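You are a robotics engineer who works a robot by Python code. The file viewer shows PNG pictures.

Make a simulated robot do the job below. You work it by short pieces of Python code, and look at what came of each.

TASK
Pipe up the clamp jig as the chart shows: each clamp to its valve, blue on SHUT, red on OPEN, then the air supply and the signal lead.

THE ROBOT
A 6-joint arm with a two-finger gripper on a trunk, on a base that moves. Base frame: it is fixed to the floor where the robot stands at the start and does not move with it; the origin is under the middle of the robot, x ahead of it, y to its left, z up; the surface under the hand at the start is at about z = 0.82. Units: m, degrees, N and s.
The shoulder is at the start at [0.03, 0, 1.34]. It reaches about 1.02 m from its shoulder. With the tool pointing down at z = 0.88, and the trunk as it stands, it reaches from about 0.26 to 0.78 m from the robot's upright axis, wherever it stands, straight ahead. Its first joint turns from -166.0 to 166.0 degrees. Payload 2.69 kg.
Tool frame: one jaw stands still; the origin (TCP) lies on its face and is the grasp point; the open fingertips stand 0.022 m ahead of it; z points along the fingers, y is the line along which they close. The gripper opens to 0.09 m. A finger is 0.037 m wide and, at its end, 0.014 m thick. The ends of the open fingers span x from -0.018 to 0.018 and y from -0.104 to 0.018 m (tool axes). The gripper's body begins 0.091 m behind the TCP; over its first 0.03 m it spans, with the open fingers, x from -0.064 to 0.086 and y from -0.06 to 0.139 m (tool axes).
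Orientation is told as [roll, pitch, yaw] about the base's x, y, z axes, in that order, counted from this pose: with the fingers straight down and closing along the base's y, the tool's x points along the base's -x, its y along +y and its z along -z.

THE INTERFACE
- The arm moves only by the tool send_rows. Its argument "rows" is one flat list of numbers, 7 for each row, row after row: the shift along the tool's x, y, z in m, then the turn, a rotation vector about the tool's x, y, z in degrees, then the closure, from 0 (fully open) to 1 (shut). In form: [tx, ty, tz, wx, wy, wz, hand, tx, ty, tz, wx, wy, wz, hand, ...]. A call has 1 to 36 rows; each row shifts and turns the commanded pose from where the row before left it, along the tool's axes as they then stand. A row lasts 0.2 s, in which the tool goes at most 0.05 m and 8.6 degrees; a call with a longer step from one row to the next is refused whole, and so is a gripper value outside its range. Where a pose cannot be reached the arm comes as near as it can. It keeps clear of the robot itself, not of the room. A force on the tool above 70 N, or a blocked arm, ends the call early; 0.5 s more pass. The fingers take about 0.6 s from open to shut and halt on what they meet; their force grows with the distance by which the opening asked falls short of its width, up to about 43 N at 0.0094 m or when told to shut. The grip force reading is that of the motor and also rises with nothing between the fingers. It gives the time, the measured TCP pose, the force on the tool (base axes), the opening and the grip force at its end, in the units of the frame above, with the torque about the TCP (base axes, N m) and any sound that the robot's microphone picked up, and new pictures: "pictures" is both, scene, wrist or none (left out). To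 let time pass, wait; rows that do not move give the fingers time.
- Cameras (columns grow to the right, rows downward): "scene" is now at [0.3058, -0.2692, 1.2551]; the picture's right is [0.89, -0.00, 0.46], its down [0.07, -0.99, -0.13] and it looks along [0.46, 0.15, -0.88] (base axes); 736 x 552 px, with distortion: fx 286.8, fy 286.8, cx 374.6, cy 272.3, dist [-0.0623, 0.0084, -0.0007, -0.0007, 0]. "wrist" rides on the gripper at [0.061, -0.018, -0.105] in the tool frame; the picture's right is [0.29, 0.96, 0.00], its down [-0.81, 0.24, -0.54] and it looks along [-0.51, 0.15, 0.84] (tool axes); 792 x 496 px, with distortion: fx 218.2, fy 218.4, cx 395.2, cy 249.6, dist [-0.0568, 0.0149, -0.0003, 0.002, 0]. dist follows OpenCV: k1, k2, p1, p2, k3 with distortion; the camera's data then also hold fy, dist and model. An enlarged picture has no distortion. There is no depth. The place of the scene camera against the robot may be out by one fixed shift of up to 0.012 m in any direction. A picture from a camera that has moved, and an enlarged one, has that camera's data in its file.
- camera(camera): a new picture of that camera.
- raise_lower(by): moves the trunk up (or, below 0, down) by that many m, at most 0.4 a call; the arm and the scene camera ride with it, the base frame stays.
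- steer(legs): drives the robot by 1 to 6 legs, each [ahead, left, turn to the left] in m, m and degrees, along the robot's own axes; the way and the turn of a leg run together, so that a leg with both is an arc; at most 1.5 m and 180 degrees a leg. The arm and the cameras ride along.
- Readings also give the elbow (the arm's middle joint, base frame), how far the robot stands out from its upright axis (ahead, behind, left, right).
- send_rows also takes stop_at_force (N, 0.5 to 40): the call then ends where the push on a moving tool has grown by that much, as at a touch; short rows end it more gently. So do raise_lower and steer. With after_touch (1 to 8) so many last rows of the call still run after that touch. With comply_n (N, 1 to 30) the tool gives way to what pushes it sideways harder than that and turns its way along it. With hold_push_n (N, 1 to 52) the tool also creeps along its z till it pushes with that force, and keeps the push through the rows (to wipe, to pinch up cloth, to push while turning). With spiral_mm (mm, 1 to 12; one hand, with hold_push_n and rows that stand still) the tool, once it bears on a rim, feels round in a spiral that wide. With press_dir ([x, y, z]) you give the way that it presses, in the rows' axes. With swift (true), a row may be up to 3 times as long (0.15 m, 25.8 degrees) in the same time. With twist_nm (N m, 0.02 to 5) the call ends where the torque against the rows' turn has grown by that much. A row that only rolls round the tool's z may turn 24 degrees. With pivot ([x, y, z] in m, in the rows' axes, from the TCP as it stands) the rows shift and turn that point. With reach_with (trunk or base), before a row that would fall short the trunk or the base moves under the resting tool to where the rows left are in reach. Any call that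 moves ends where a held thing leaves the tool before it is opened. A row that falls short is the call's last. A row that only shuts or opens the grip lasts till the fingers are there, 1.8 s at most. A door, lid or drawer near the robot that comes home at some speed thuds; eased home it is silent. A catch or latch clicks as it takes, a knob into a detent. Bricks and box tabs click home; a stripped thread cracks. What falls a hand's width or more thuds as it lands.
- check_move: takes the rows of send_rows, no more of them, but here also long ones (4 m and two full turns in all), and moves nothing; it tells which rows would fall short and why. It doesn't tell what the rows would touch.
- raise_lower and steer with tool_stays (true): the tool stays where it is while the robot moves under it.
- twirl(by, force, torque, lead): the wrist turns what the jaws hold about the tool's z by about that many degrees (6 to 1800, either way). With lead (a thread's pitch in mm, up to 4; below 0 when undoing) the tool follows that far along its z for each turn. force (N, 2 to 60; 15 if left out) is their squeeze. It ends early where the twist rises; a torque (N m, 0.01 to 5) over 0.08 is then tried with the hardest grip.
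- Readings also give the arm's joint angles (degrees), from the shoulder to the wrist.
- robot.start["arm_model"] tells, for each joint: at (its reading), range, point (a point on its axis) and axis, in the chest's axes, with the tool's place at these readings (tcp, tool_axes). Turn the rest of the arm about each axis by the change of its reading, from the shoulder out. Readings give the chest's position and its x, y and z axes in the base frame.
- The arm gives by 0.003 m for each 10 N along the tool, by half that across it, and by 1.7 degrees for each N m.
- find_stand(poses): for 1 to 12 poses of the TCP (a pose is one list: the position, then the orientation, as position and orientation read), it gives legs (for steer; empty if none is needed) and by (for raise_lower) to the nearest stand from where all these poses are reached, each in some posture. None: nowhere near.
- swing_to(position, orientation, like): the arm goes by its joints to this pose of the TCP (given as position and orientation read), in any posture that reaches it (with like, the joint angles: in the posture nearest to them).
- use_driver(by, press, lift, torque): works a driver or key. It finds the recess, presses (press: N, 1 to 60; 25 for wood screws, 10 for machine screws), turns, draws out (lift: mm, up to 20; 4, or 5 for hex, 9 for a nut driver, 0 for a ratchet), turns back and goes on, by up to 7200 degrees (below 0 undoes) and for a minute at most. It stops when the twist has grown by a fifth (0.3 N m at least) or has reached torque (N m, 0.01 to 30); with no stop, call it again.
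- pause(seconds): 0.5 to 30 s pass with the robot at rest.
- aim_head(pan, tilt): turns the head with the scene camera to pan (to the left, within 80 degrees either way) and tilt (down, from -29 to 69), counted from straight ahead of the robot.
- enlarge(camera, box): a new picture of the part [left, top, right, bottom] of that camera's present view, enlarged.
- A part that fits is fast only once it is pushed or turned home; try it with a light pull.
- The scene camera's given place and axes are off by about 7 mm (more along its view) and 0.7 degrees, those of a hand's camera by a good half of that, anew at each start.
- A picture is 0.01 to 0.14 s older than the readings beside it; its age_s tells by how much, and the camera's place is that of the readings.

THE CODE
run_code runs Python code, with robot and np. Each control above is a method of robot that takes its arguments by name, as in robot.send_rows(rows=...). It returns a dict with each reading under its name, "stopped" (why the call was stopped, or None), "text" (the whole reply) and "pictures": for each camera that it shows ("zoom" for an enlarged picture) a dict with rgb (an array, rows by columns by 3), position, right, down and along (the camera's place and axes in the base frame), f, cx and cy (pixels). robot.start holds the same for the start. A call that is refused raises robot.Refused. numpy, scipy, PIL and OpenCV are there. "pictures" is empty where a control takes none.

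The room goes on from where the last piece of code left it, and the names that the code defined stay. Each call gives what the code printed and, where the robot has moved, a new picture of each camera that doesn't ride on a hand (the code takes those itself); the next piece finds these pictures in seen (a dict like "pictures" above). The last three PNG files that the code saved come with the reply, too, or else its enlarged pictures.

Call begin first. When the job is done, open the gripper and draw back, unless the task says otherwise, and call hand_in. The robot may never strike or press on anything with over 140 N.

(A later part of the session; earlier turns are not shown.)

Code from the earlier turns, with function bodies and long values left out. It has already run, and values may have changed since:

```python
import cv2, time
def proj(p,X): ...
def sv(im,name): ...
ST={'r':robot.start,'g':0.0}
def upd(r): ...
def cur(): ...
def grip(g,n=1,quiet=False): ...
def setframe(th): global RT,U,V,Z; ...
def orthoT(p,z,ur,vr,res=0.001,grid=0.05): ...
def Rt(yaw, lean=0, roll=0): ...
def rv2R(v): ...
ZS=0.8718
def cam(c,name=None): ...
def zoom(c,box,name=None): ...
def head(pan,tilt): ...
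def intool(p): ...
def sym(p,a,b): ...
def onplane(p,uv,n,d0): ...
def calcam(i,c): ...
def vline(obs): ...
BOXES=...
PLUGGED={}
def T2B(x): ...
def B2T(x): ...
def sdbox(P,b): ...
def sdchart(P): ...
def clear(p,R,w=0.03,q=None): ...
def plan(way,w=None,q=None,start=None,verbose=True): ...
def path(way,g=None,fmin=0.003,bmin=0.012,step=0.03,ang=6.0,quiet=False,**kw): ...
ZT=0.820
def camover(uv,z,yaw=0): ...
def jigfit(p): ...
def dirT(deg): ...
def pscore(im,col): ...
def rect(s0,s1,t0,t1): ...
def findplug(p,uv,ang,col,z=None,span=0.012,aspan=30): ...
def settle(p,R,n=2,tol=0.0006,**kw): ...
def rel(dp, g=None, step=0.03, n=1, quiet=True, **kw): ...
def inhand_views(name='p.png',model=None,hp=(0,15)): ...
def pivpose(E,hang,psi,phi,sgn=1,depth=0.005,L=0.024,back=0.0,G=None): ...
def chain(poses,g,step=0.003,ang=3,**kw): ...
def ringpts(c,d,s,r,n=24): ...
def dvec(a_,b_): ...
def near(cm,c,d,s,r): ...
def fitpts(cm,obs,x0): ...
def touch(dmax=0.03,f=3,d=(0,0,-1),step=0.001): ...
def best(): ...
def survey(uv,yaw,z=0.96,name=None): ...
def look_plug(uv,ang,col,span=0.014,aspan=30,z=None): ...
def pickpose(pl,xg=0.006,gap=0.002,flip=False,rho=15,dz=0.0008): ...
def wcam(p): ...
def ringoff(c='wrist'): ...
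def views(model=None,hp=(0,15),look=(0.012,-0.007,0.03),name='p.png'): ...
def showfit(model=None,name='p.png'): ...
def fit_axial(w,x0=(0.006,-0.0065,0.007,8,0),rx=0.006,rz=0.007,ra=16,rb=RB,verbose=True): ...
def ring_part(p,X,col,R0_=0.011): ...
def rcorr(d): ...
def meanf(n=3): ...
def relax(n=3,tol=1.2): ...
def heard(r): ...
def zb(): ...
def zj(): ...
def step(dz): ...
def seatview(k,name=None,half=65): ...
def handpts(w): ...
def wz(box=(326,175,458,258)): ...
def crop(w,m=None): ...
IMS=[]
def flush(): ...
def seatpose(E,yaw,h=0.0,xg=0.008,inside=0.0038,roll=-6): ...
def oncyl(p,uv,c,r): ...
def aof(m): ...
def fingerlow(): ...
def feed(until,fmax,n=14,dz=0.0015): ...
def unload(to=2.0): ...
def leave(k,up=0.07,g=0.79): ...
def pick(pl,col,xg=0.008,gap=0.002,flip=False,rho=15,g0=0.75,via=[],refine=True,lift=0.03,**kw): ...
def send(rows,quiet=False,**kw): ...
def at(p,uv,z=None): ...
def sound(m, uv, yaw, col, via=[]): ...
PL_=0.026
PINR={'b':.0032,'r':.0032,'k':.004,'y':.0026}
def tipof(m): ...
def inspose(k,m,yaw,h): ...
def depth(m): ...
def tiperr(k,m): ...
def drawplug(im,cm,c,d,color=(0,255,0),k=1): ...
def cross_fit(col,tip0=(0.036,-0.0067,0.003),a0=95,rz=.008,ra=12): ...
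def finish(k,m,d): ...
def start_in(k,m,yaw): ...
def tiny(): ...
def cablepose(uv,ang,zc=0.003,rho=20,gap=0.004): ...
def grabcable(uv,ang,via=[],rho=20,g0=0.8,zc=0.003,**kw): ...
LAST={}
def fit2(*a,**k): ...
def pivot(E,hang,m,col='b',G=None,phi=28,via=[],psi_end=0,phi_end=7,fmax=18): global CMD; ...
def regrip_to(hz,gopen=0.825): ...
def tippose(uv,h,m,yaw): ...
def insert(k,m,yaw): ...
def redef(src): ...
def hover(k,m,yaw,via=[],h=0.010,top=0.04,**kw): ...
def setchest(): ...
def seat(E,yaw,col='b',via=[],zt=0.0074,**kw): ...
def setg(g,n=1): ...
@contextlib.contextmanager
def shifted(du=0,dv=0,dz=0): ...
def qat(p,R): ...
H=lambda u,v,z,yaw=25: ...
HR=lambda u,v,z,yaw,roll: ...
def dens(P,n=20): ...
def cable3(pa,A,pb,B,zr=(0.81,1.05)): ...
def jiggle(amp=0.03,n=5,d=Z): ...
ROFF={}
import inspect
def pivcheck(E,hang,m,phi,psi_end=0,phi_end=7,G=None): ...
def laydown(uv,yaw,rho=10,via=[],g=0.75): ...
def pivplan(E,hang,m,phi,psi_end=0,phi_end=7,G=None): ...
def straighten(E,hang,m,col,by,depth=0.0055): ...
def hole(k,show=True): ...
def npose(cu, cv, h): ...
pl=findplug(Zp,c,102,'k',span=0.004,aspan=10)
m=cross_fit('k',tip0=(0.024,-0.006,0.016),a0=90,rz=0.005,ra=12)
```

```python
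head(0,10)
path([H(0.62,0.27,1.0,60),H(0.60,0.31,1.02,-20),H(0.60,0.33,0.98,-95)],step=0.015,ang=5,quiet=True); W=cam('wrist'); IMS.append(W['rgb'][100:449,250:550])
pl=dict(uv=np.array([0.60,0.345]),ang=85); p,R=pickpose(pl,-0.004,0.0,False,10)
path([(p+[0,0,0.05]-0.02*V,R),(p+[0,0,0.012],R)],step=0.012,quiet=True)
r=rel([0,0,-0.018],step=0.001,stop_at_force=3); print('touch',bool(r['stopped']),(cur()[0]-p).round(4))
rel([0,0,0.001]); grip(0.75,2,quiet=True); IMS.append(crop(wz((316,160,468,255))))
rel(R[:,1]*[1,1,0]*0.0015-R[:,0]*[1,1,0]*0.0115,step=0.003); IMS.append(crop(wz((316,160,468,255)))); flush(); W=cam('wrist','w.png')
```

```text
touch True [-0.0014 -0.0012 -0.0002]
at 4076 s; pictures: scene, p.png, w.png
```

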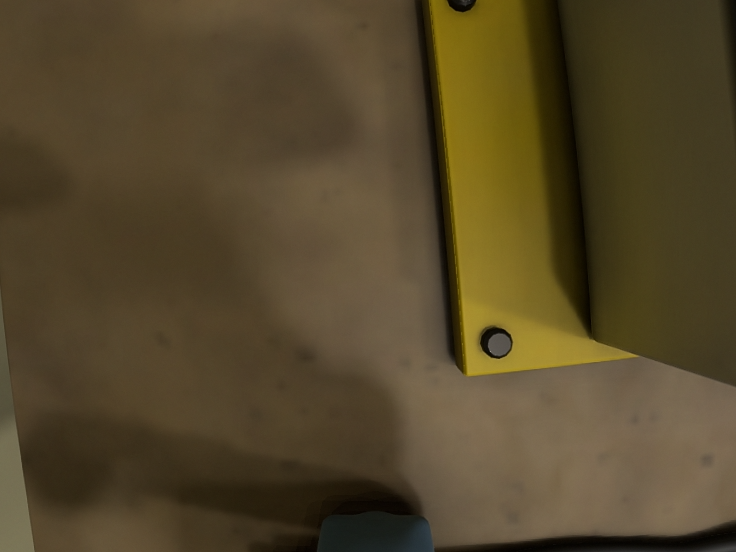

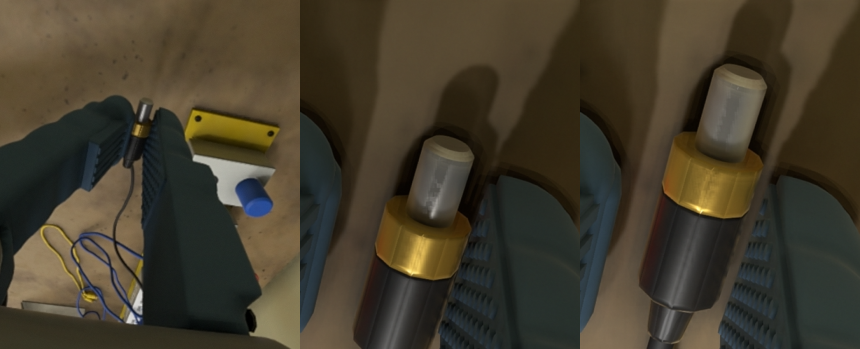

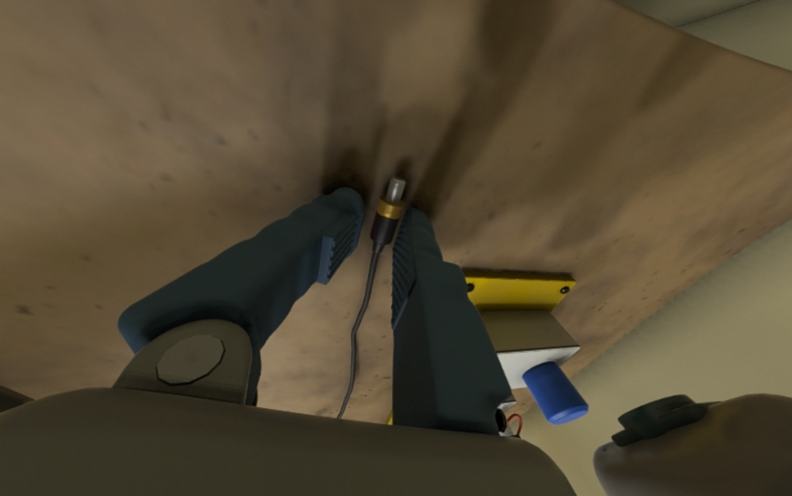

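```python
_,R=cur(); rel(R[:,0]*[1,1,0]*0.004,step=0.002); r=rel([0,0,-0.004],step=0.0007,stop_at_force=3); rel([0,0,0.0003]); grip(0.88,1,quiet=True); grip(1.0,2,quiet=True); print(ST['r']['width'])
rel([0,0,0.04],step=0.008); IMS.append(crop(wz((316,160,468,255)))); print(ST['r']['width'])
head(0,0)
path([H(0.60,0.32,0.98,-90),H(0.60,0.29,1.04,-10),H(0.57,0.27,1.03,70),H(0.54,0.26,0.98,90),H(0.58,0.22,0.935,90),H(0.655,0.235,0.935,90)],step=0.015,ang=5,quiet=True)
m=cross_fit('k',tip0=(0.033,-0.006,0.0145),a0=90,rz=0.005,ra=12); print(m,ST['r']['width']); flush(); W=cam('wrist','w.png'); head(0,22)
```

```text
0.0125
0.0125
in hand: middle [ 3.7 -6.9 14.6] a 97.6 b 0.1 tip [29.5 -6.8 11.1] score 0.72
(array([ 0.0037, -0.0069,  0.0146]), array([ 0.9911,  0.0024, -0.1328])) 0.0125
at 4099 s; pictures: scene, p.png, w.png
```

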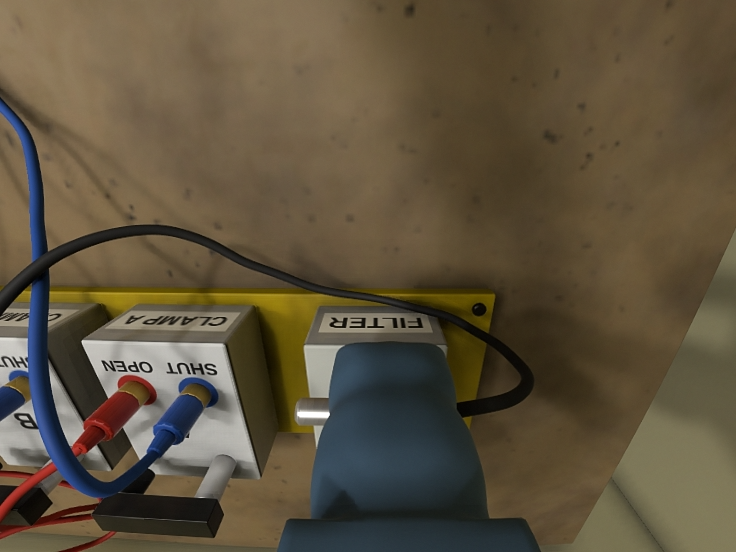

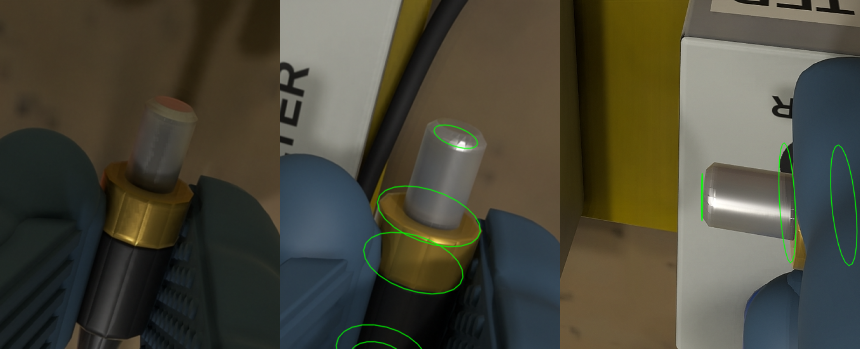

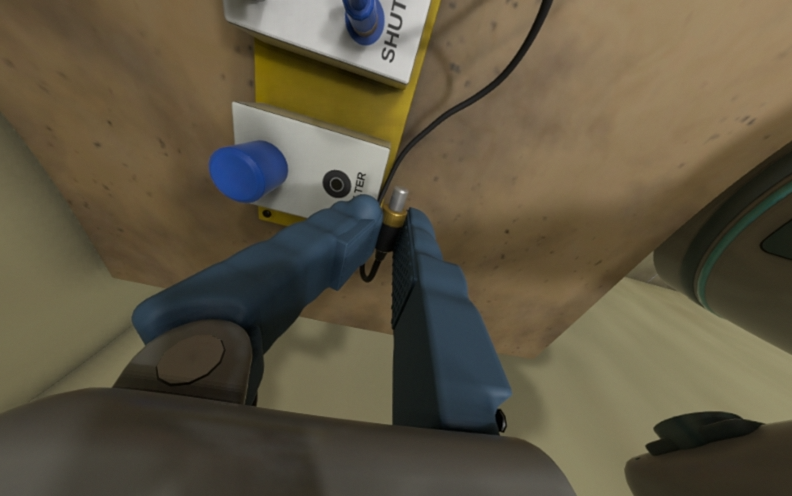

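```python
print(BOXES['FILb'],BOXES['Ab'],BOXES['knob'],BOXES['barA'])
for hd in ((0,0),(0,-25),(50,0),(-50,0)):
  for dv in (-0.12,):
    with shifted(0,dv,0):
        ST['r']['head pan, tilt']=list(hd)
        p,R=seatpose((0.695,BOXES['FILb'][2]),180,0.008,xg=0.004,roll=-2); print(hd,dv,end=' ')
        plan([H(0.66,0.23,0.98,90),H(0.67,0.21,0.99,135),(p+[0,0,0.07],R),(p,R),(p-[0,0,0.016],R)],w=0.0145)
```

```text
(0.6725, 0.7825, 0.195, 0.265, 0.8, 0.8718) (0.6725, 0.7825, 0.075, 0.155, 0.8, 0.8718) (0.742, 0.779, 0.212, 0.248, 0.8, 0.912) (0.753, 0.776, 0.078, 0.148, 0.8, 0.914)
(0, 0) -0.12 plan: fingers {'FILb': -0.0, 'Ab': 0.023} body {'plugAO': 0.021, 'plugBS': 0.034} lim 8 q5 31 jump 12 err 0.0001 [ -20   51    0   97    4   31 -164]
(0, -25) -0.12 plan: fingers {'FILb': -0.0, 'Ab': 0.023} body {'plugBS': 0.025, 'plugBO': 0.039} lim 8 q5 31 jump 12 err 0.0001 [ -20   51    0   97    4   31 -164]
(50, 0) -0.12 plan: fingers {'FILb': -0.0, 'Ab': 0.023} body {'barA': 0.042, 'barB': 0.049} lim 8 q5 31 jump 12 err 0.0001 [ -20   51    0   97    4   31 -164]
(-50, 0) -0.12 plan: fingers {'FILb': -0.0, 'Ab': 0.023} body {'knob': 0.064, 'plugAS': 0.067} lim 8 q5 31 jump 12 err 0.0001 [ -20   51    0   97    4   31 -164]
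at 4099 s; pictures: none, as the robot has not moved
```

```python
head(-50,0)
path([H(0.655,0.235,0.975,90)],step=0.012,quiet=True)
upd(robot.steer(legs=[[0,-0.135,0]],tool_stays=True)); setchest()
p,R=seatpose((0.697,0.195),180,0.008,xg=0.004,roll=-2)
path([H(0.66,0.22,0.98,135),(p+[0,0,0.07]-0.02*U,R),(p+[0,0,0.025],R)],step=0.012,ang=5)
W=cam('wrist','w.png'); print(ST['r']['width'])
```

```text
base [ 0.118 -0.025] -12.8
plan: fingers {'knob': 0.031, 'FILb': 0.033} body {'knob': 0.105, 'barA': 0.106} lim 10 q5 36 jump 6 err 0.0001 [ -21   48    0   96    3   36 -162]
clock: 4110.7 | position: [0.7176, 0.0355, 0.9265] | orientation: [-2.1, 0.2, 167.0] | force: [0.1, 0.1, -0.3] | wrist_torque: [0.01, 0.01, -0.02] | width: 0.0122 | gripper_force: 38.3 | joint angles: [-21.4, 47.3, 0.0, 96.4, 3.3, 35.2, -161.1] | joints allow a turn about the tool's z of: [330.0, -10.0] | stops so far: 1, the hardest at 102 N
0.0122
at 4111 s; pictures: scene, w.png
```

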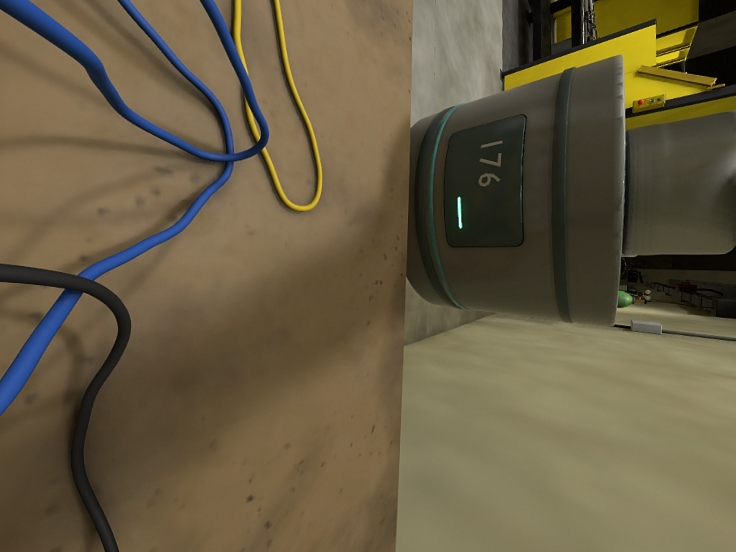

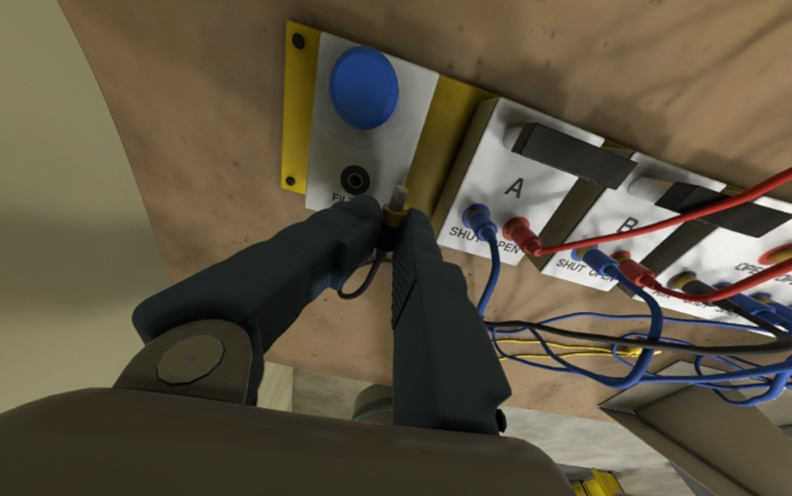

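```python
pl=dict(uv=np.array([0.59,0.22]),ang=0); p,R=pickpose(pl,0.004,0.0,False,6)
path([(cur()[0]+[0,0,0.02],cur()[1]),(p+[0,0,0.10],R),(p+[0,0,0.05],R),(p+[0,0,0.012],R)],step=0.012)
W=cam('wrist'); IMS.append(W['rgb'][100:449,200:600])
r=rel([0,0,-0.018],step=0.001,stop_at_force=3); print('touch',bool(r['stopped']),(cur()[0]-p).round(4))
rel([0,0,0.001]); grip(0.78,3,quiet=True); IMS.append(crop(wz((316,160,468,255)))); flush(); W=cam('wrist','w.png')
```

```text
plan: fingers {'table': 0.013, 'knob': 0.035} body {'FILb': 0.074, 'knob': 0.084} lim 11 q5 25 jump 3 err 0.0001 [ -31   50    0  109  -12   25 -137]
clock: 4115.3 | position: [0.6194, 0.0774, 0.8566] | orientation: [6.2, -0.4, 167.7] | force: [0.2, -0.4, 0.9] | wrist_torque: [0.02, 0.04, 0.02] | width: 0.0122 | gripper_force: 37.7 | joint angles: [-31.3, 50.1, 0.0, 108.6, -12.0, 25.1, -138.2] | joints allow a turn about the tool's z of: [310.0, -30.0] | stops so far: 1, the hardest at 102 N
touch True [ 0.0011 -0.0001 -0.0022]
at 4121 s; pictures: scene, p.png, w.png
```

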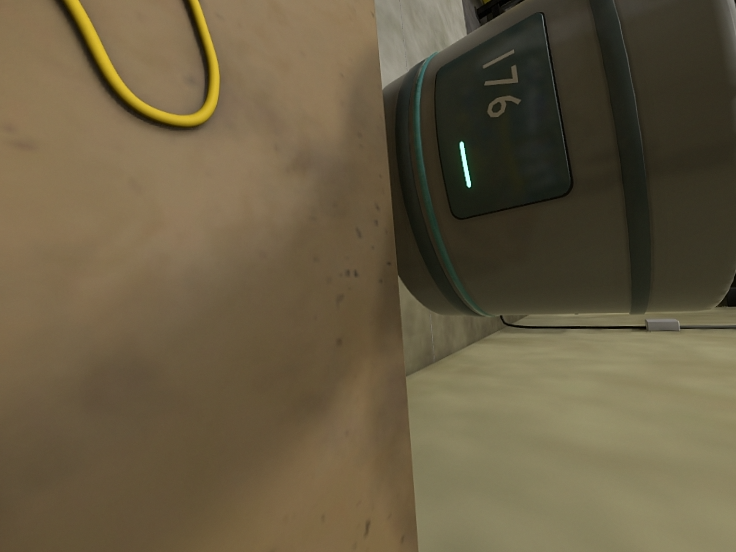

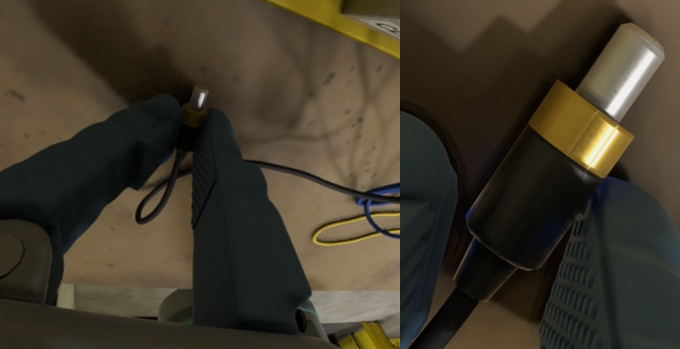

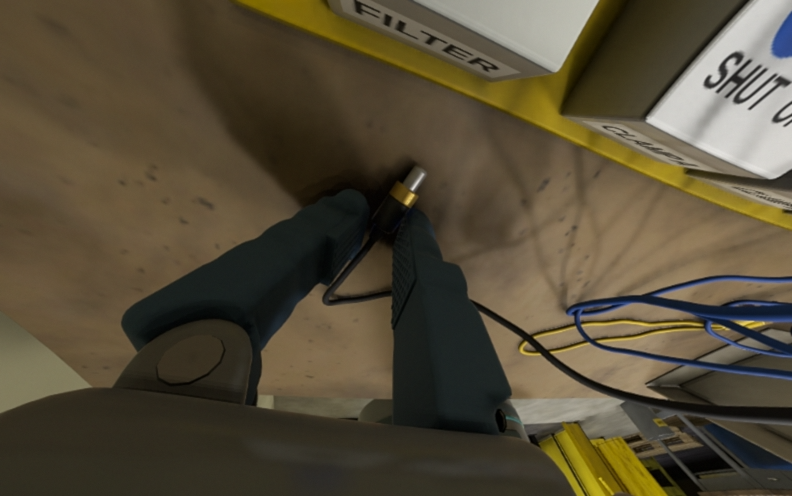

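```python
_,R=cur(); rel(R[:,0]*[1,1,0]*0.007+R[:,1]*[1,1,0]*0.002,step=0.002); IMS.append(crop(wz((316,160,468,255))))
r=rel([0,0,-0.004],step=0.0007,stop_at_force=3); rel([0,0,0.0003]); grip(0.88,1,quiet=True); grip(1.0,2,quiet=True); print(ST['r']['width']); IMS.append(crop(wz((316,160,468,255))))
rel([0,0,0.04],step=0.008); rel([0,0,0.05],step=0.012)
m=cross_fit('k',tip0=(0.034,-0.006,0.0145),a0=90,rz=0.005,ra=12); print(m,ST['r']['width']); flush(); W=cam('wrist','w.png')
```

```text
0.013
in hand: middle [19.6 -6.3 11.5] a 79.1 b 0.2 tip [45.2 -6.2 16.4] score 0.81
(array([ 0.0196, -0.0063,  0.0115]), array([0.9819, 0.0031, 0.1891])) 0.013
at 4131 s; pictures: scene, p.png, w.png
```

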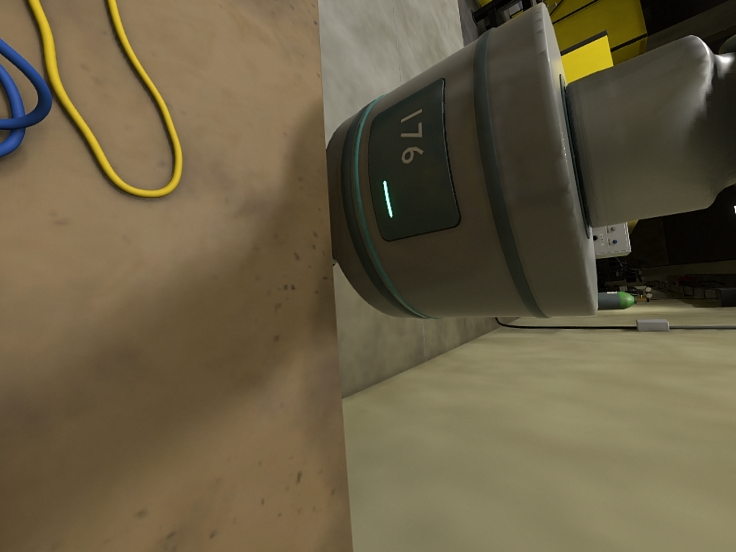

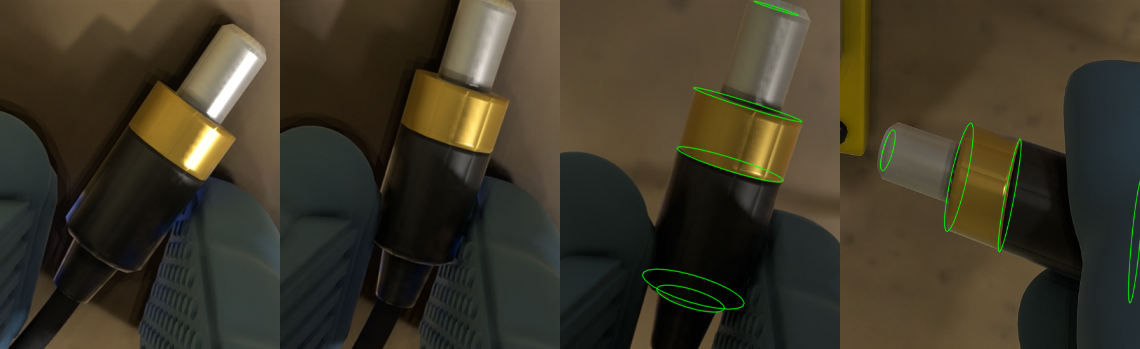

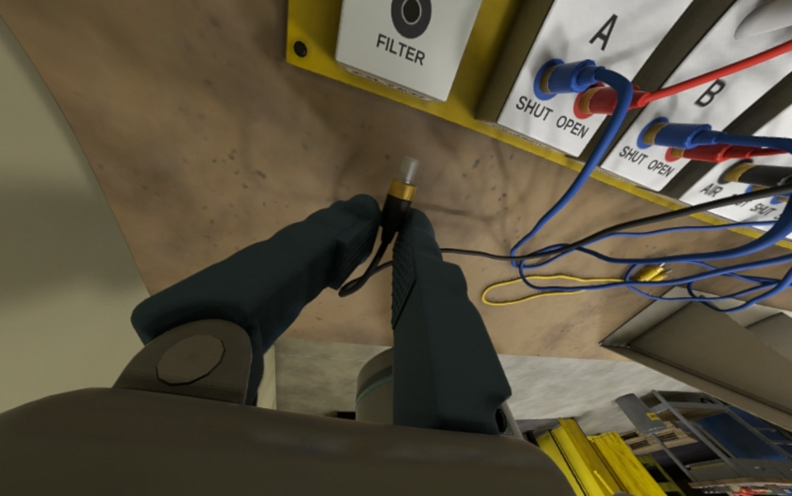

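```python
def axpush(E,hang,m,col,by,depth=0.011,via=[]):
    h=dirT(hang); R=Rt(hang+180,-(90-aof(m))); tp=tipof(m); print('axis',np.round(R@m[1]@RT,2))
    p=T2B((E[0],E[1],ZS-depth))-0.007*h-R@tp
    plan([(p+h*(0.007+by),R)],start=(p,R),w=0.014,q=plan(via+[(p+[0,0,0.03],R),(p,R)],verbose=False)['q'])
    path(via+[(p-0.01*h+[0,0,0.03],R),(p,R)],step=0.01,ang=4,quiet=True); setg(0.89)
    r=rel(h*0.014,step=0.0008,stop_at_force=2.5); print('face at',np.round((cur()[0]-p)@RT*1e3,1),bool(r['stopped'])); assert r['stopped']
    t0=cur()[0]; log=[]
    for i in range(26):
        f=np.array(ST['r']['force']); lat=(f-h*(f@h))*0.0001
        rel(h*0.0015+np.clip(lat,-.0005,.0005),n=2); f=meanf(2); s=(cur()[0]-t0)@h; log.append('%.1f:%.0f(%.0f)/%.1f'%(s*1e3,-f@h,f[2],ST['r']['width']*1e3))
        if s>by or -f@h>29 or np.linalg.norm(f-h*(f@h))>8: break
    print(*log); rel(-h*max(-f@h*0.0003,0.002),step=0.002); grip(0.945,2,quiet=True); rel(-0.012*h,step=0.004); rel([0,0,0.04],step=0.01)
    tp=tp-m[1]*s; return cross_fit(col,tip0=(tp[0],-0.0067,tp[2]),a0=aof(m),rz=0.006,ra=14)
m=axpush((0.6725,0.235),0,m,'k',0.013); print(m,ST['r']['width']); flush()
```

```text
axis [ 1. -0. -0.]
plan: fingers {'FILb': 0.013, 'plate': 0.02} body {'knob': 0.079, 'plugAS': 0.091} lim 37 q5 13 jump 3 err 0.0000 [ -30   49    0  109  -23   14 -128]
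face at [ 6.4 -0.3  0.4] True
0.0:3(0)/13.0 0.1:5(-0)/13.0 0.9:8(-0)/13.0 1.0:11(0)/13.0 0.9:16(1)/13.0 1.7:18(1)/13.0 3.3:18(1)/13.0 3.7:19(0)/13.0 5.9:20(0)/13.0 7.2:21(1)/13.0 7.9:20(1)/13.0 8.9:21(1)/13.0 10.4:21(1)/13.0 10.5:22(0)/13.0 12.3:22(2)/13.0 12.4:23(1)/13.0 14.7:23(1)/13.6
in hand: middle [ 5.2 -6.6 10.4] a 81.7 b -0.2 tip [30.9 -6.7 14.1] score 0.72
(array([ 0.0052, -0.0066,  0.0104]), array([ 0.9896, -0.0029,  0.1436])) 0.013
at 4163 s; pictures: scene, p.png
```

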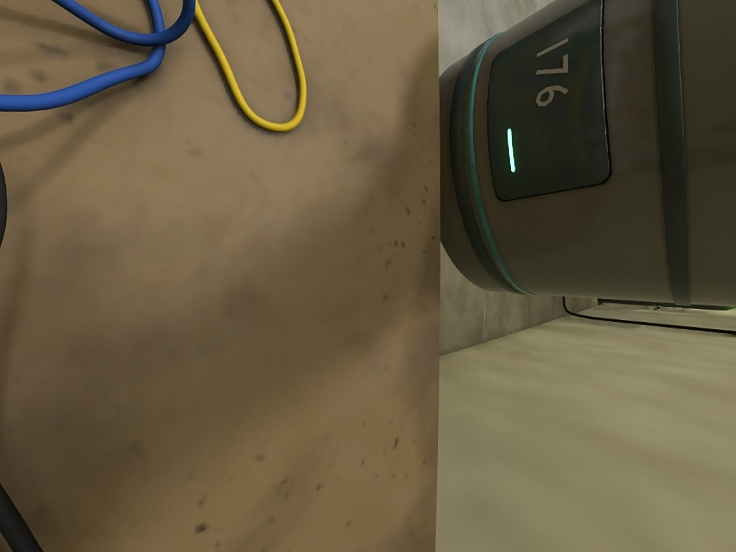

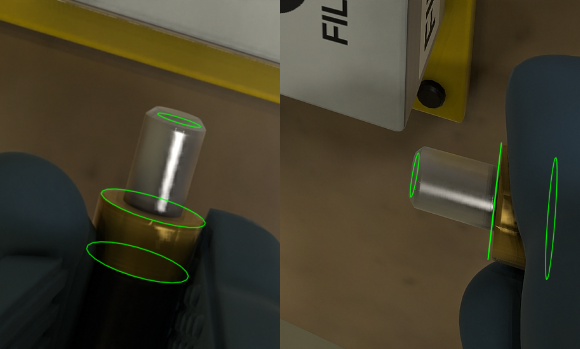

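```python
for v in (0.25,0.235,0.21):
    for phi in (22,27): print(v,phi,end=' '); pivplan((0.6725,v),0,m,phi,G=(0.0,0.008))
mm=(np.array([0.0,-0.0067,0.012]),np.array([np.sin(.23),0,np.cos(.23)]))
for yaw in (90,120,150,180):
    p,R=inspose('FIL',mm,yaw,-0.01); print(yaw,end=' '); plan([H(0.68,0.23,0.98,yaw),(p+[0,0,0.05],R),(p,R)],w=0.019)
```

```text
0.25 22 psi0 57 L 29.5
plan: fingers {'FILb': 0.004, 'plate': 0.031} body {'knob': 0.033, 'FILb': 0.072} lim 10 q5 23 jump 13 err 0.0001 [ -26   53    0   89    5   44 -157]
0.25 27 psi0 52 L 29.5
plan: fingers {'FILb': 0.004, 'plate': 0.032} body {'knob': 0.027, 'FILb': 0.065} lim 9 q5 23 jump 13 err 0.0001 [ -26   53    0   89    5   44 -157]
0.235 22 psi0 57 L 29.5
plan: fingers {'FILb': 0.004, 'plate': 0.031} body {'knob': 0.032, 'plugAS': 0.07} lim 9 q5 22 jump 13 err 0.0001 [ -25   52    0   90    4   44 -159]
0.235 27 psi0 52 L 29.5
plan: fingers {'FILb': 0.004, 'plate': 0.032} body {'knob': 0.025, 'barA': 0.064} lim 8 q5 22 jump 13 err 0.0001 [ -25   52    0   90    4   44 -159]
0.21 22 psi0 57 L 29.5
plan: fingers {'FILb': 0.004, 'plate': 0.031} body {'knob': 0.032, 'barA': 0.056} lim 7 q5 22 jump 13 err 0.0001 [ -23   51    0   93    4   42 -161]
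0.21 27 psi0 52 L 29.5
plan: fingers {'FILb': 0.004, 'plate': 0.032} body {'knob': 0.025, 'barA': 0.049} lim 6 q5 22 jump 13 err 0.0001 [ -23   51    0   93    4   42 -161]
90 plan: fingers {'knob': -0.002, 'FILb': 0.003} body {'plugAS': 0.065, 'barA': 0.066} lim 37 q5 18 jump 9 err 0.0001 [-20  51   0  95  25  31 -91]
120 plan: fingers {'knob': -0.006, 'FILb': 0.003} body {'barA': 0.059, 'knob': 0.071} lim 37 q5 19 jump 7 err 0.0000 [ -19   54    0   88   20   42 -116]
150 plan: fingers {'knob': -0.002, 'FILb': 0.003} body {'knob': 0.062, 'barA': 0.07} lim 33 q5 20 jump 6 err 0.0000 [ -20   57    0   81   13   51 -139]
180 plan: fingers {'FILb': 0.003, 'knob': 0.01} body {'knob': 0.062, 'barA': 0.078} lim 10 q5 21 jump 8 err 0.0001 [ -22   59    0   76    6   57 -162]
at 4163 s; pictures: none, as the robot has not moved
```

```python
upd(robot.steer(legs=[[0,-0.05,0]],tool_stays=True)); setchest()
m=pivot((0.6725,0.24),0,m,'k',phi=27,G=(0.0,0.008)); print(m,tipof(m)); flush(); W=cam('wrist','w.png')
```

```text
base [ 0.121 -0.08 ] -12.8
plan: fingers {'FILb': 0.003, 'plate': 0.032} body {'knob': 0.025, 'FILb': 0.065} lim 12 q5 47 jump 5 err 0.0001 [ -29   55    0   85    5   47 -154]
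pivot: psi0 52 start err [ 0.3 -0.5  0. ] face met -0.7 mm late 
force 1.6 [-1.6, 0.2, 0.0] 0.0131 13.6
  mid err [-1.   1.5  0. ]
force 2.1 [-2.1, 0.4, -1.6] 0.0131 13.9
in hand: middle [-3.6 -7.1 17.4] a 18.4 b -0.0 tip [ 4.6 -7.1 42.1] score 0.48
0.0131 13.7
Traceback (most recent call last):
  File "code336", line 2, in <module>
    m=pivot((0.6725,0.24),0,m,'k',phi=27,G=(0.0,0.008)); print(m,tipof(m)); flush(); W=cam('wrist','w.png')
RuntimeError: turn not finished
at 4181 s; pictures: scene, p.png
```

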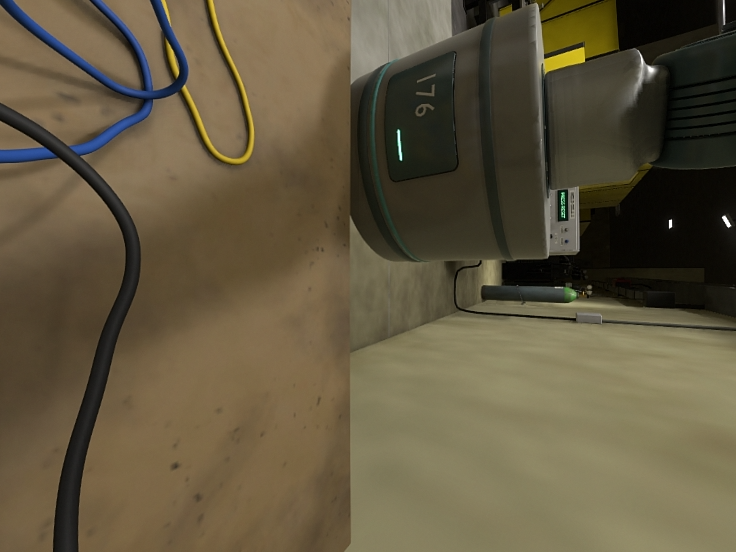

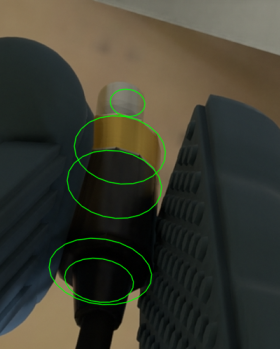

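```python
grip(0.945,2,quiet=True); print(ST['r']['width'])
m=LAST['m']; m=(m[0]+[0,0.0004,0.003],m[1])
m=sound(m,(0.686,0.25),180,'k',via=[(cur()[0]+[0,0,0.02],cur()[1])]); print(m,tipof(m),ST['r']['width'])
w=wz((326,185,458,268)); im=crop(w,m); IMS.append(im); IMS.append((255*(crop(w)/255.)**0.5).astype(np.uint8)); flush()
```

```text
0.0124
tip depth by touch 46.4 finger over box 19.8
in hand: middle [-5.8 -6.9 22.1] a 20.6 b -0.3 tip [ 3.4 -7.1 46.4] score 0.50
(array([-0.0058, -0.0069,  0.0221]), array([ 0.3515, -0.0051,  0.9362])) [ 0.0034 -0.0071  0.0464] 0.0124
at 4188 s; pictures: scene, p.png
```

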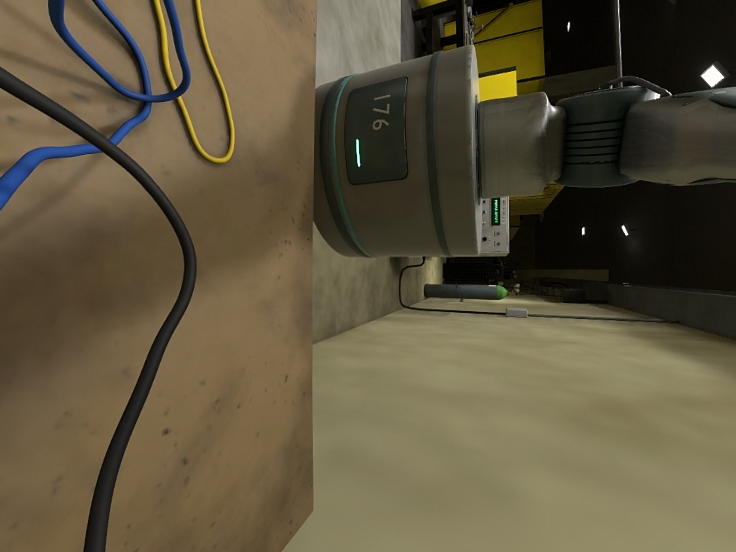

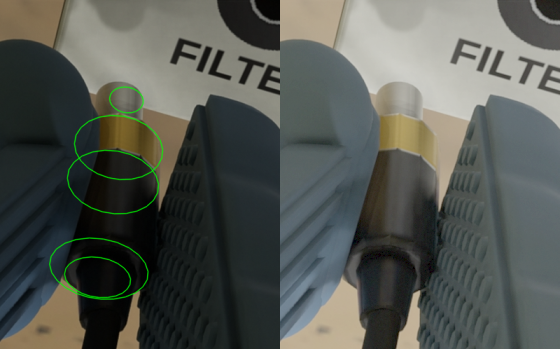

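```python
rel([0,0,0.02],step=0.008)
head(0,16); s=intool(cam('scene')); u,v=proj(s,np.array([0.0,-0.007,0.035])); print(u,v)
s=intool(zoom('scene',[u-80,v-60,u+80,v+60])); w=wz((326,185,458,268)); head(-50,0)
g=lambda p: dict(p,rgb=(255*(p['rgb']/255.)**0.55).astype(np.uint8))
m2=fit2([g(w),g(s)],tipof(m),aof(m),rx=.006,rz=0.002,ra=10,rp=PINR['k'])
im=g(s)['rgb'].copy(); drawplug(im,s,*m2); IMS.append(crop(g(w),m2)); IMS.append(cv2.resize(im,(467,349))); flush()
```

```text
391.1270904486588 441.7895630342436
in hand: middle [-5.  -6.9 20.3] a 19.3 b -0.0 tip [ 3.6 -6.9 44.9] score 0.51
at 4192 s; pictures: scene, p.png
```

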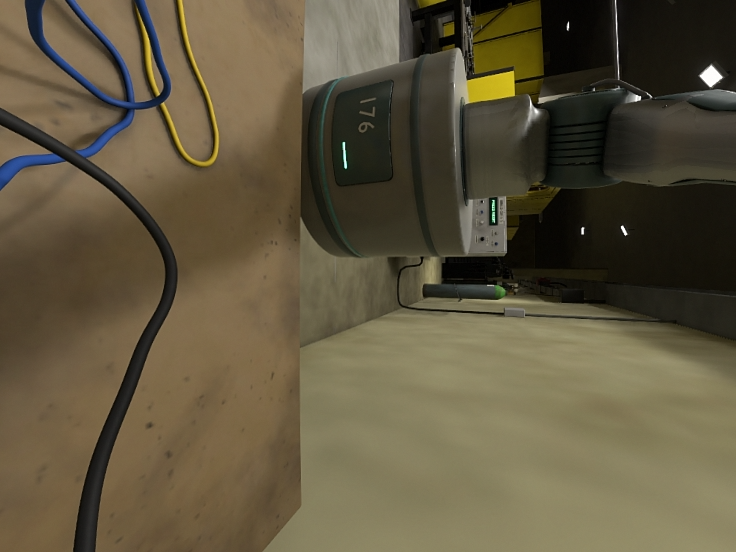

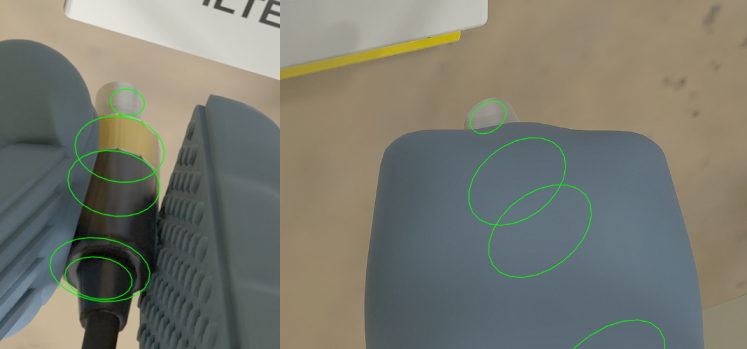

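```python
rel([0,0,-0.02],step=0.006)
m=pushback(m,0.009,'k'); print(m,tipof(m),ST['r']['width']); IMS.append((255*(crop(wz((326,185,458,268)))/255.)**0.5).astype(np.uint8)); flush()
```

```text
0.2:4/13.4 0.2:6/13.4 0.2:8/13.4 0.3:11/13.4 0.4:15/12.8 2.0:18/12.8 0.1:19/13.0 0.6:22/13.0 1.4:23/13.0 1.6:25/13.0 2.5:27/13.0 2.9:27/13.0
slid 3.6 0.0129
in hand: middle [-5.9 -6.7 18.5] a 19.0 b -0.0 tip [ 2.6 -6.7 43. ] score 0.56
(array([-0.0059, -0.0067,  0.0185]), array([ 0.3259, -0.    ,  0.9454])) [ 0.0026 -0.0067  0.043 ] 0.0129
at 4222 s; pictures: scene, p.png
```

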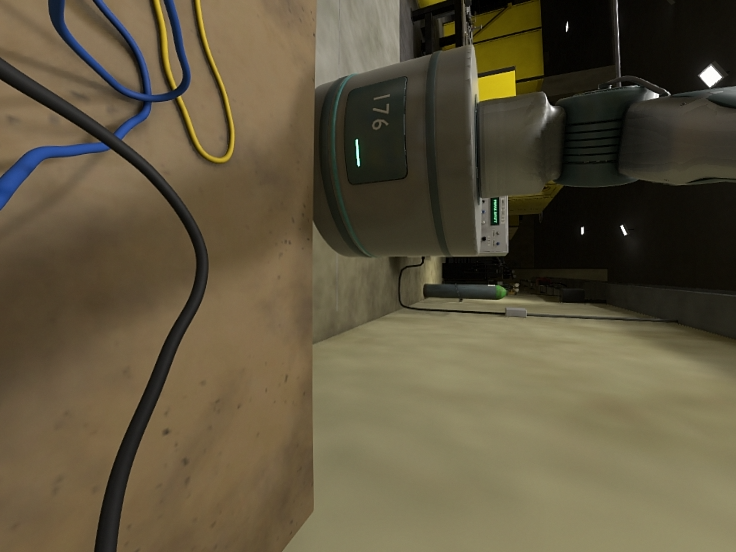

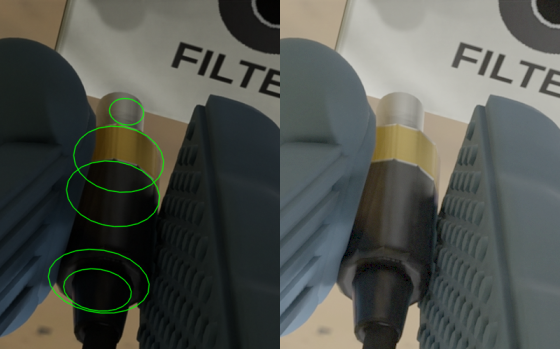

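```python
PBG=0.89
redef(inspect.getsource(pushback).replace("setg(0.89)","setg(PBG)"))
PBG=0.88
m=pushback(m,0.005,'k'); PBG=0.89; print(m,tipof(m),ST['r']['width']); IMS.append((255*(crop(wz((326,185,458,268)))/255.)**0.5).astype(np.uint8)); flush()
```

```text
0.2:4/13.4 0.2:4/13.4 0.7:8/13.4 0.7:10/13.4 0.7:10/13.4 0.5:14/13.4 0.5:17/13.4 0.7:19/13.4 1.0:20/13.4 3.4:20/13.4 5.8:19/13.4
slid 5.2 0.0132
in hand: middle [-7.1 -6.5 13.4] a 17.8 b -0.2 tip [ 0.8 -6.5 38.1] score 0.58
(array([-0.0071, -0.0065,  0.0134]), array([ 0.3052, -0.0032,  0.9523])) [ 0.0008 -0.0065  0.0381] 0.0132
at 4249 s; pictures: scene, p.png
```

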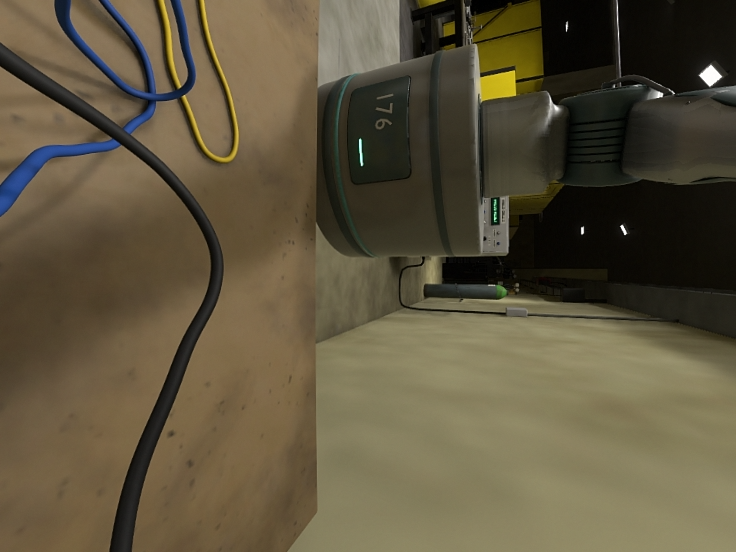

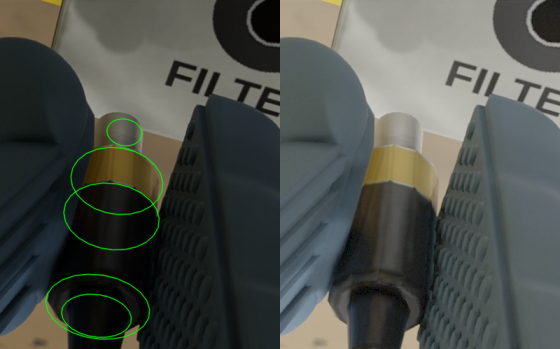

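```python
d=dvec(np.radians(17.8),np.radians(-2.0)); mb=(np.array([0.0008,-0.0073,0.0381])-PL_*d,d)
_m,e=hover('FIL',mb,180,top=0.015,h=0.014); IMS.clear()
w=wz((326,185,458,268)); w['rgb']=(255*(w['rgb']/255.)**0.55).astype(np.uint8); IMS.append(crop(w,mb)); IMS.append(crop(w,_m))
o,sc=hole('FIL'); print(ROFF.get('FIL')@RT*1e3 if 'FIL' in ROFF else None); flush(); W=cam('wrist','w.png')
```

```text
plan: fingers {'knob': 0.003, 'FILb': 0.005} body {'knob': 0.061, 'barA': 0.08} lim 15 q5 69 jump 1 err 0.0001 [ -26   66    0   61    6   69 -157]
in hand: middle [-7.  -6.9 13.5] a 19.0 b -0.3 tip [ 1.4 -7.1 38.1] score 0.61
to socket (u,v,z) mm [ -0.   -1.1 -14.4] r 11.0 n 56
hole off [-0.25 -0.65] r 4.9 score 40
[-0.05   -0.5892  0.    ]
at 4250 s; pictures: scene, p.png, w.png
```

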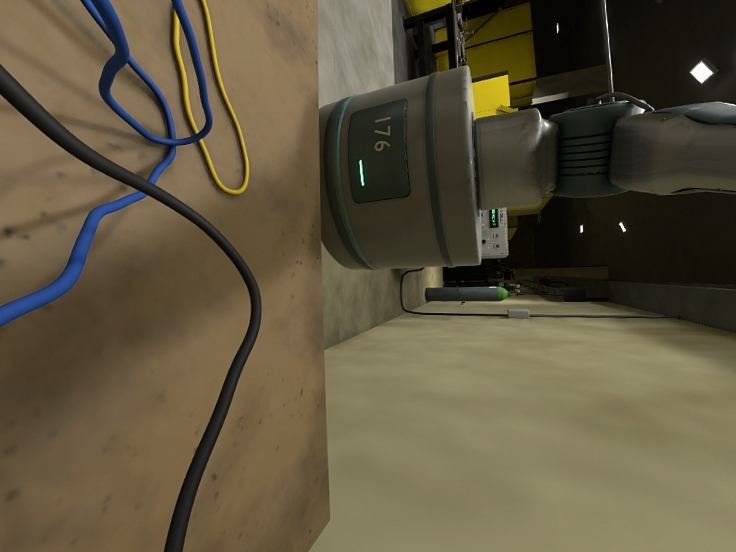

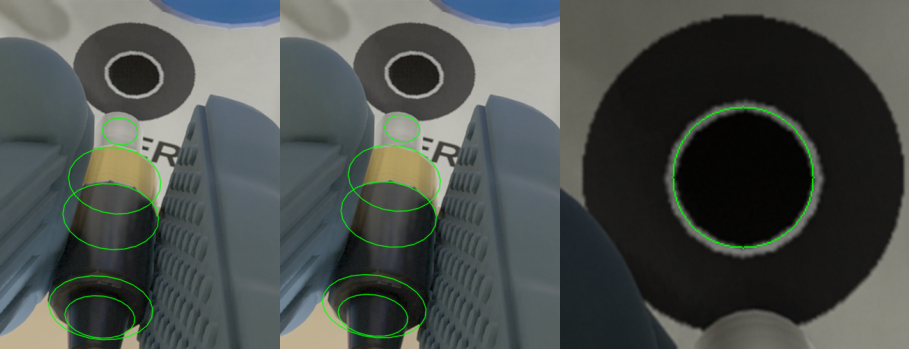

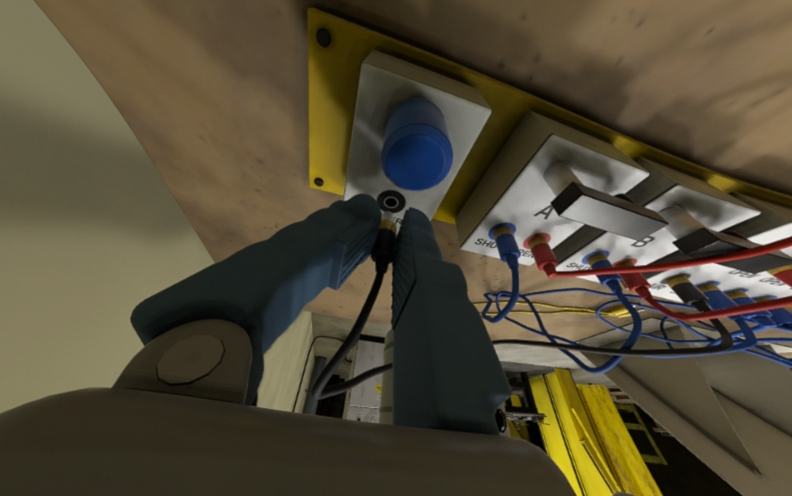

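```python
d=dvec(np.radians(18.2),np.radians(-1.6)); m=(np.array([0.0011,-0.0073,0.0381])-PL_*d,d); NMIN=45
try: insert('FIL',m,180)
finally: NMIN=22
flush()
```

```text
to socket (u,v,z) mm [-0.5 -0.4 -5.6] (last ring)
to socket (u,v,z) mm [ 0.3 -0.4 -2.7] (last ring)
39.0:-0(0) 38.7:-0(0) 36.2:0(3) 35.0:2(0) 33.9:3(2) 32.0:3(1) 31.8:4(1) 31.4:5(1) 30.8:7(1) 28.1:9(1) 26.6:9(2) []
depth 10.1 finger over box 1.0
regrip at 31.8 0.0125
31.8:4(3) 32.9:8(1) 32.0:8(2)* 30.6:9(1) 30.6:14(3) 30.6:16(2) 30.6:19(0) 30.6:21(0) ['heard: snap']
30.5:24(0) []
finger over box 4.9
FIL snap
at 4286 s; pictures: scene, p.png
```

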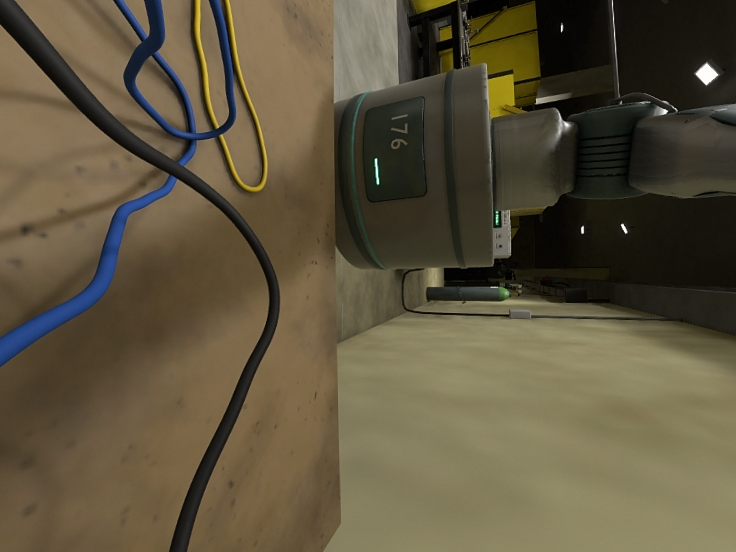

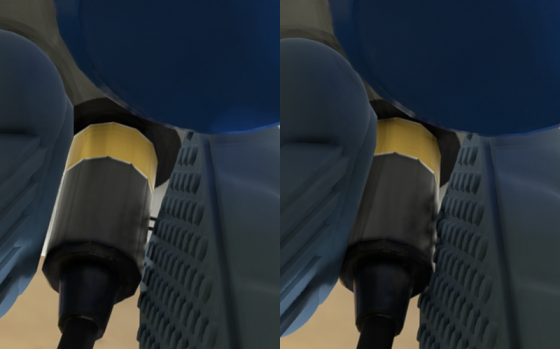

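```python
leave('FIL',up=0.15); IMS.append(cam('wrist')['rgb'][:400,150:700]); flush()
head(0,0)
path([H(0.68,0.2,1.15,150),H(0.62,0.05,1.18,60),H(0.56,-0.12,1.18,0)],step=0.025,quiet=True)
upd(robot.steer(legs=[[-0.06,-0.05,0]],tool_stays=True)); setchest()
p,R=camover((0.55,-0.14),1.12,0); path([(p,R)],quiet=True)
head(0,20); S=cam('scene'); sv(orthoT(S,ZT+0.004,(0.32,0.82),(-0.45,0.15)),'o.png')
```

```text
force [0.2, -1.0, -0.2]
base [ 0.056 -0.129] -12.7
at 4305 s; pictures: scene, p.png, o.png
```

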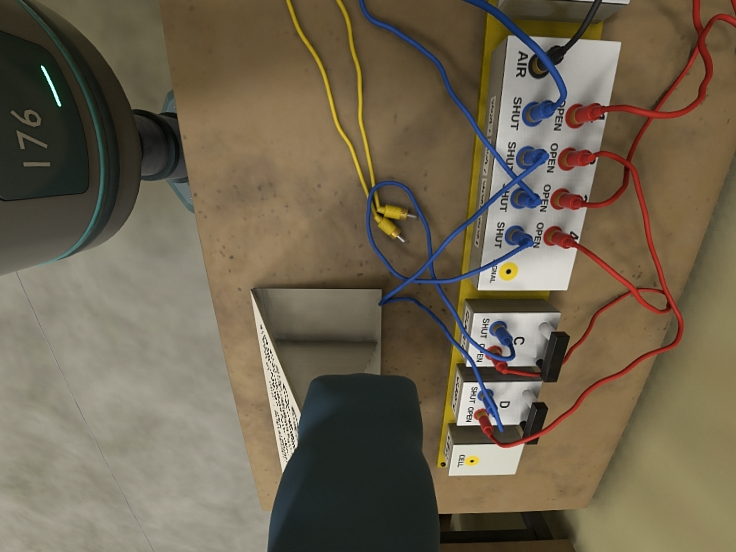

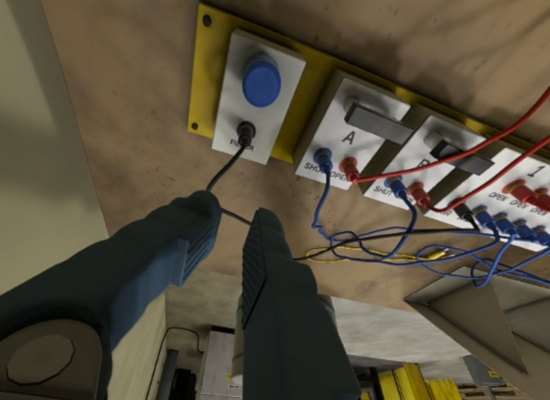

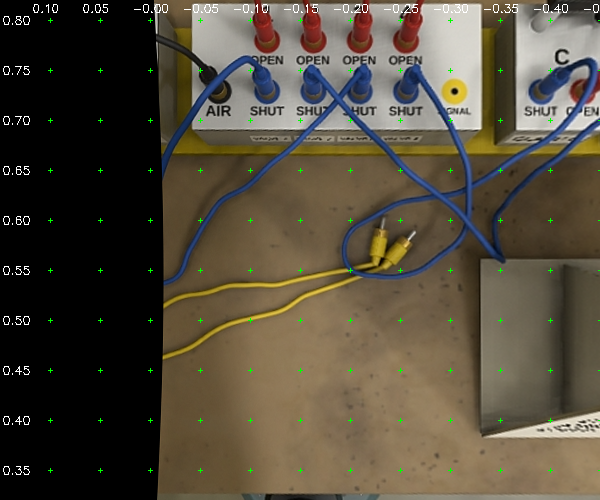

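```python
p,R=camover((0.50,0.0),1.12,0); path([(p,R)],quiet=True)
head(0,10); S=cam('scene'); sv(orthoT(S,ZT+0.002,(0.32,0.70),(-0.30,0.30),res=0.0007),'o.png')
PLUGGED['CELL']=1
with shifted(0.06,-0.40,0):
    p,R=seatpose((0.7825,-0.603),-90,0.008,xg=0.007,roll=-2); plan([H(0.8,-0.6,1.05,-90)],verbose=False); plan([(p-[0,0,0.016],R)],start=(p,R),w=0.0145,q=np.array([7,60,0,77,0,45,83.]))
del PLUGGED['CELL']
```

```text
plan: fingers {'CELLb': -0.0, 'plugCELL': 0.027} body {'barD': 0.066, 'plugCELL': 0.077} lim 59 q5 45 jump 1 err 0.0001 [ 8 59  0 78  0 45 83]
at 4307 s; pictures: scene, o.png
```

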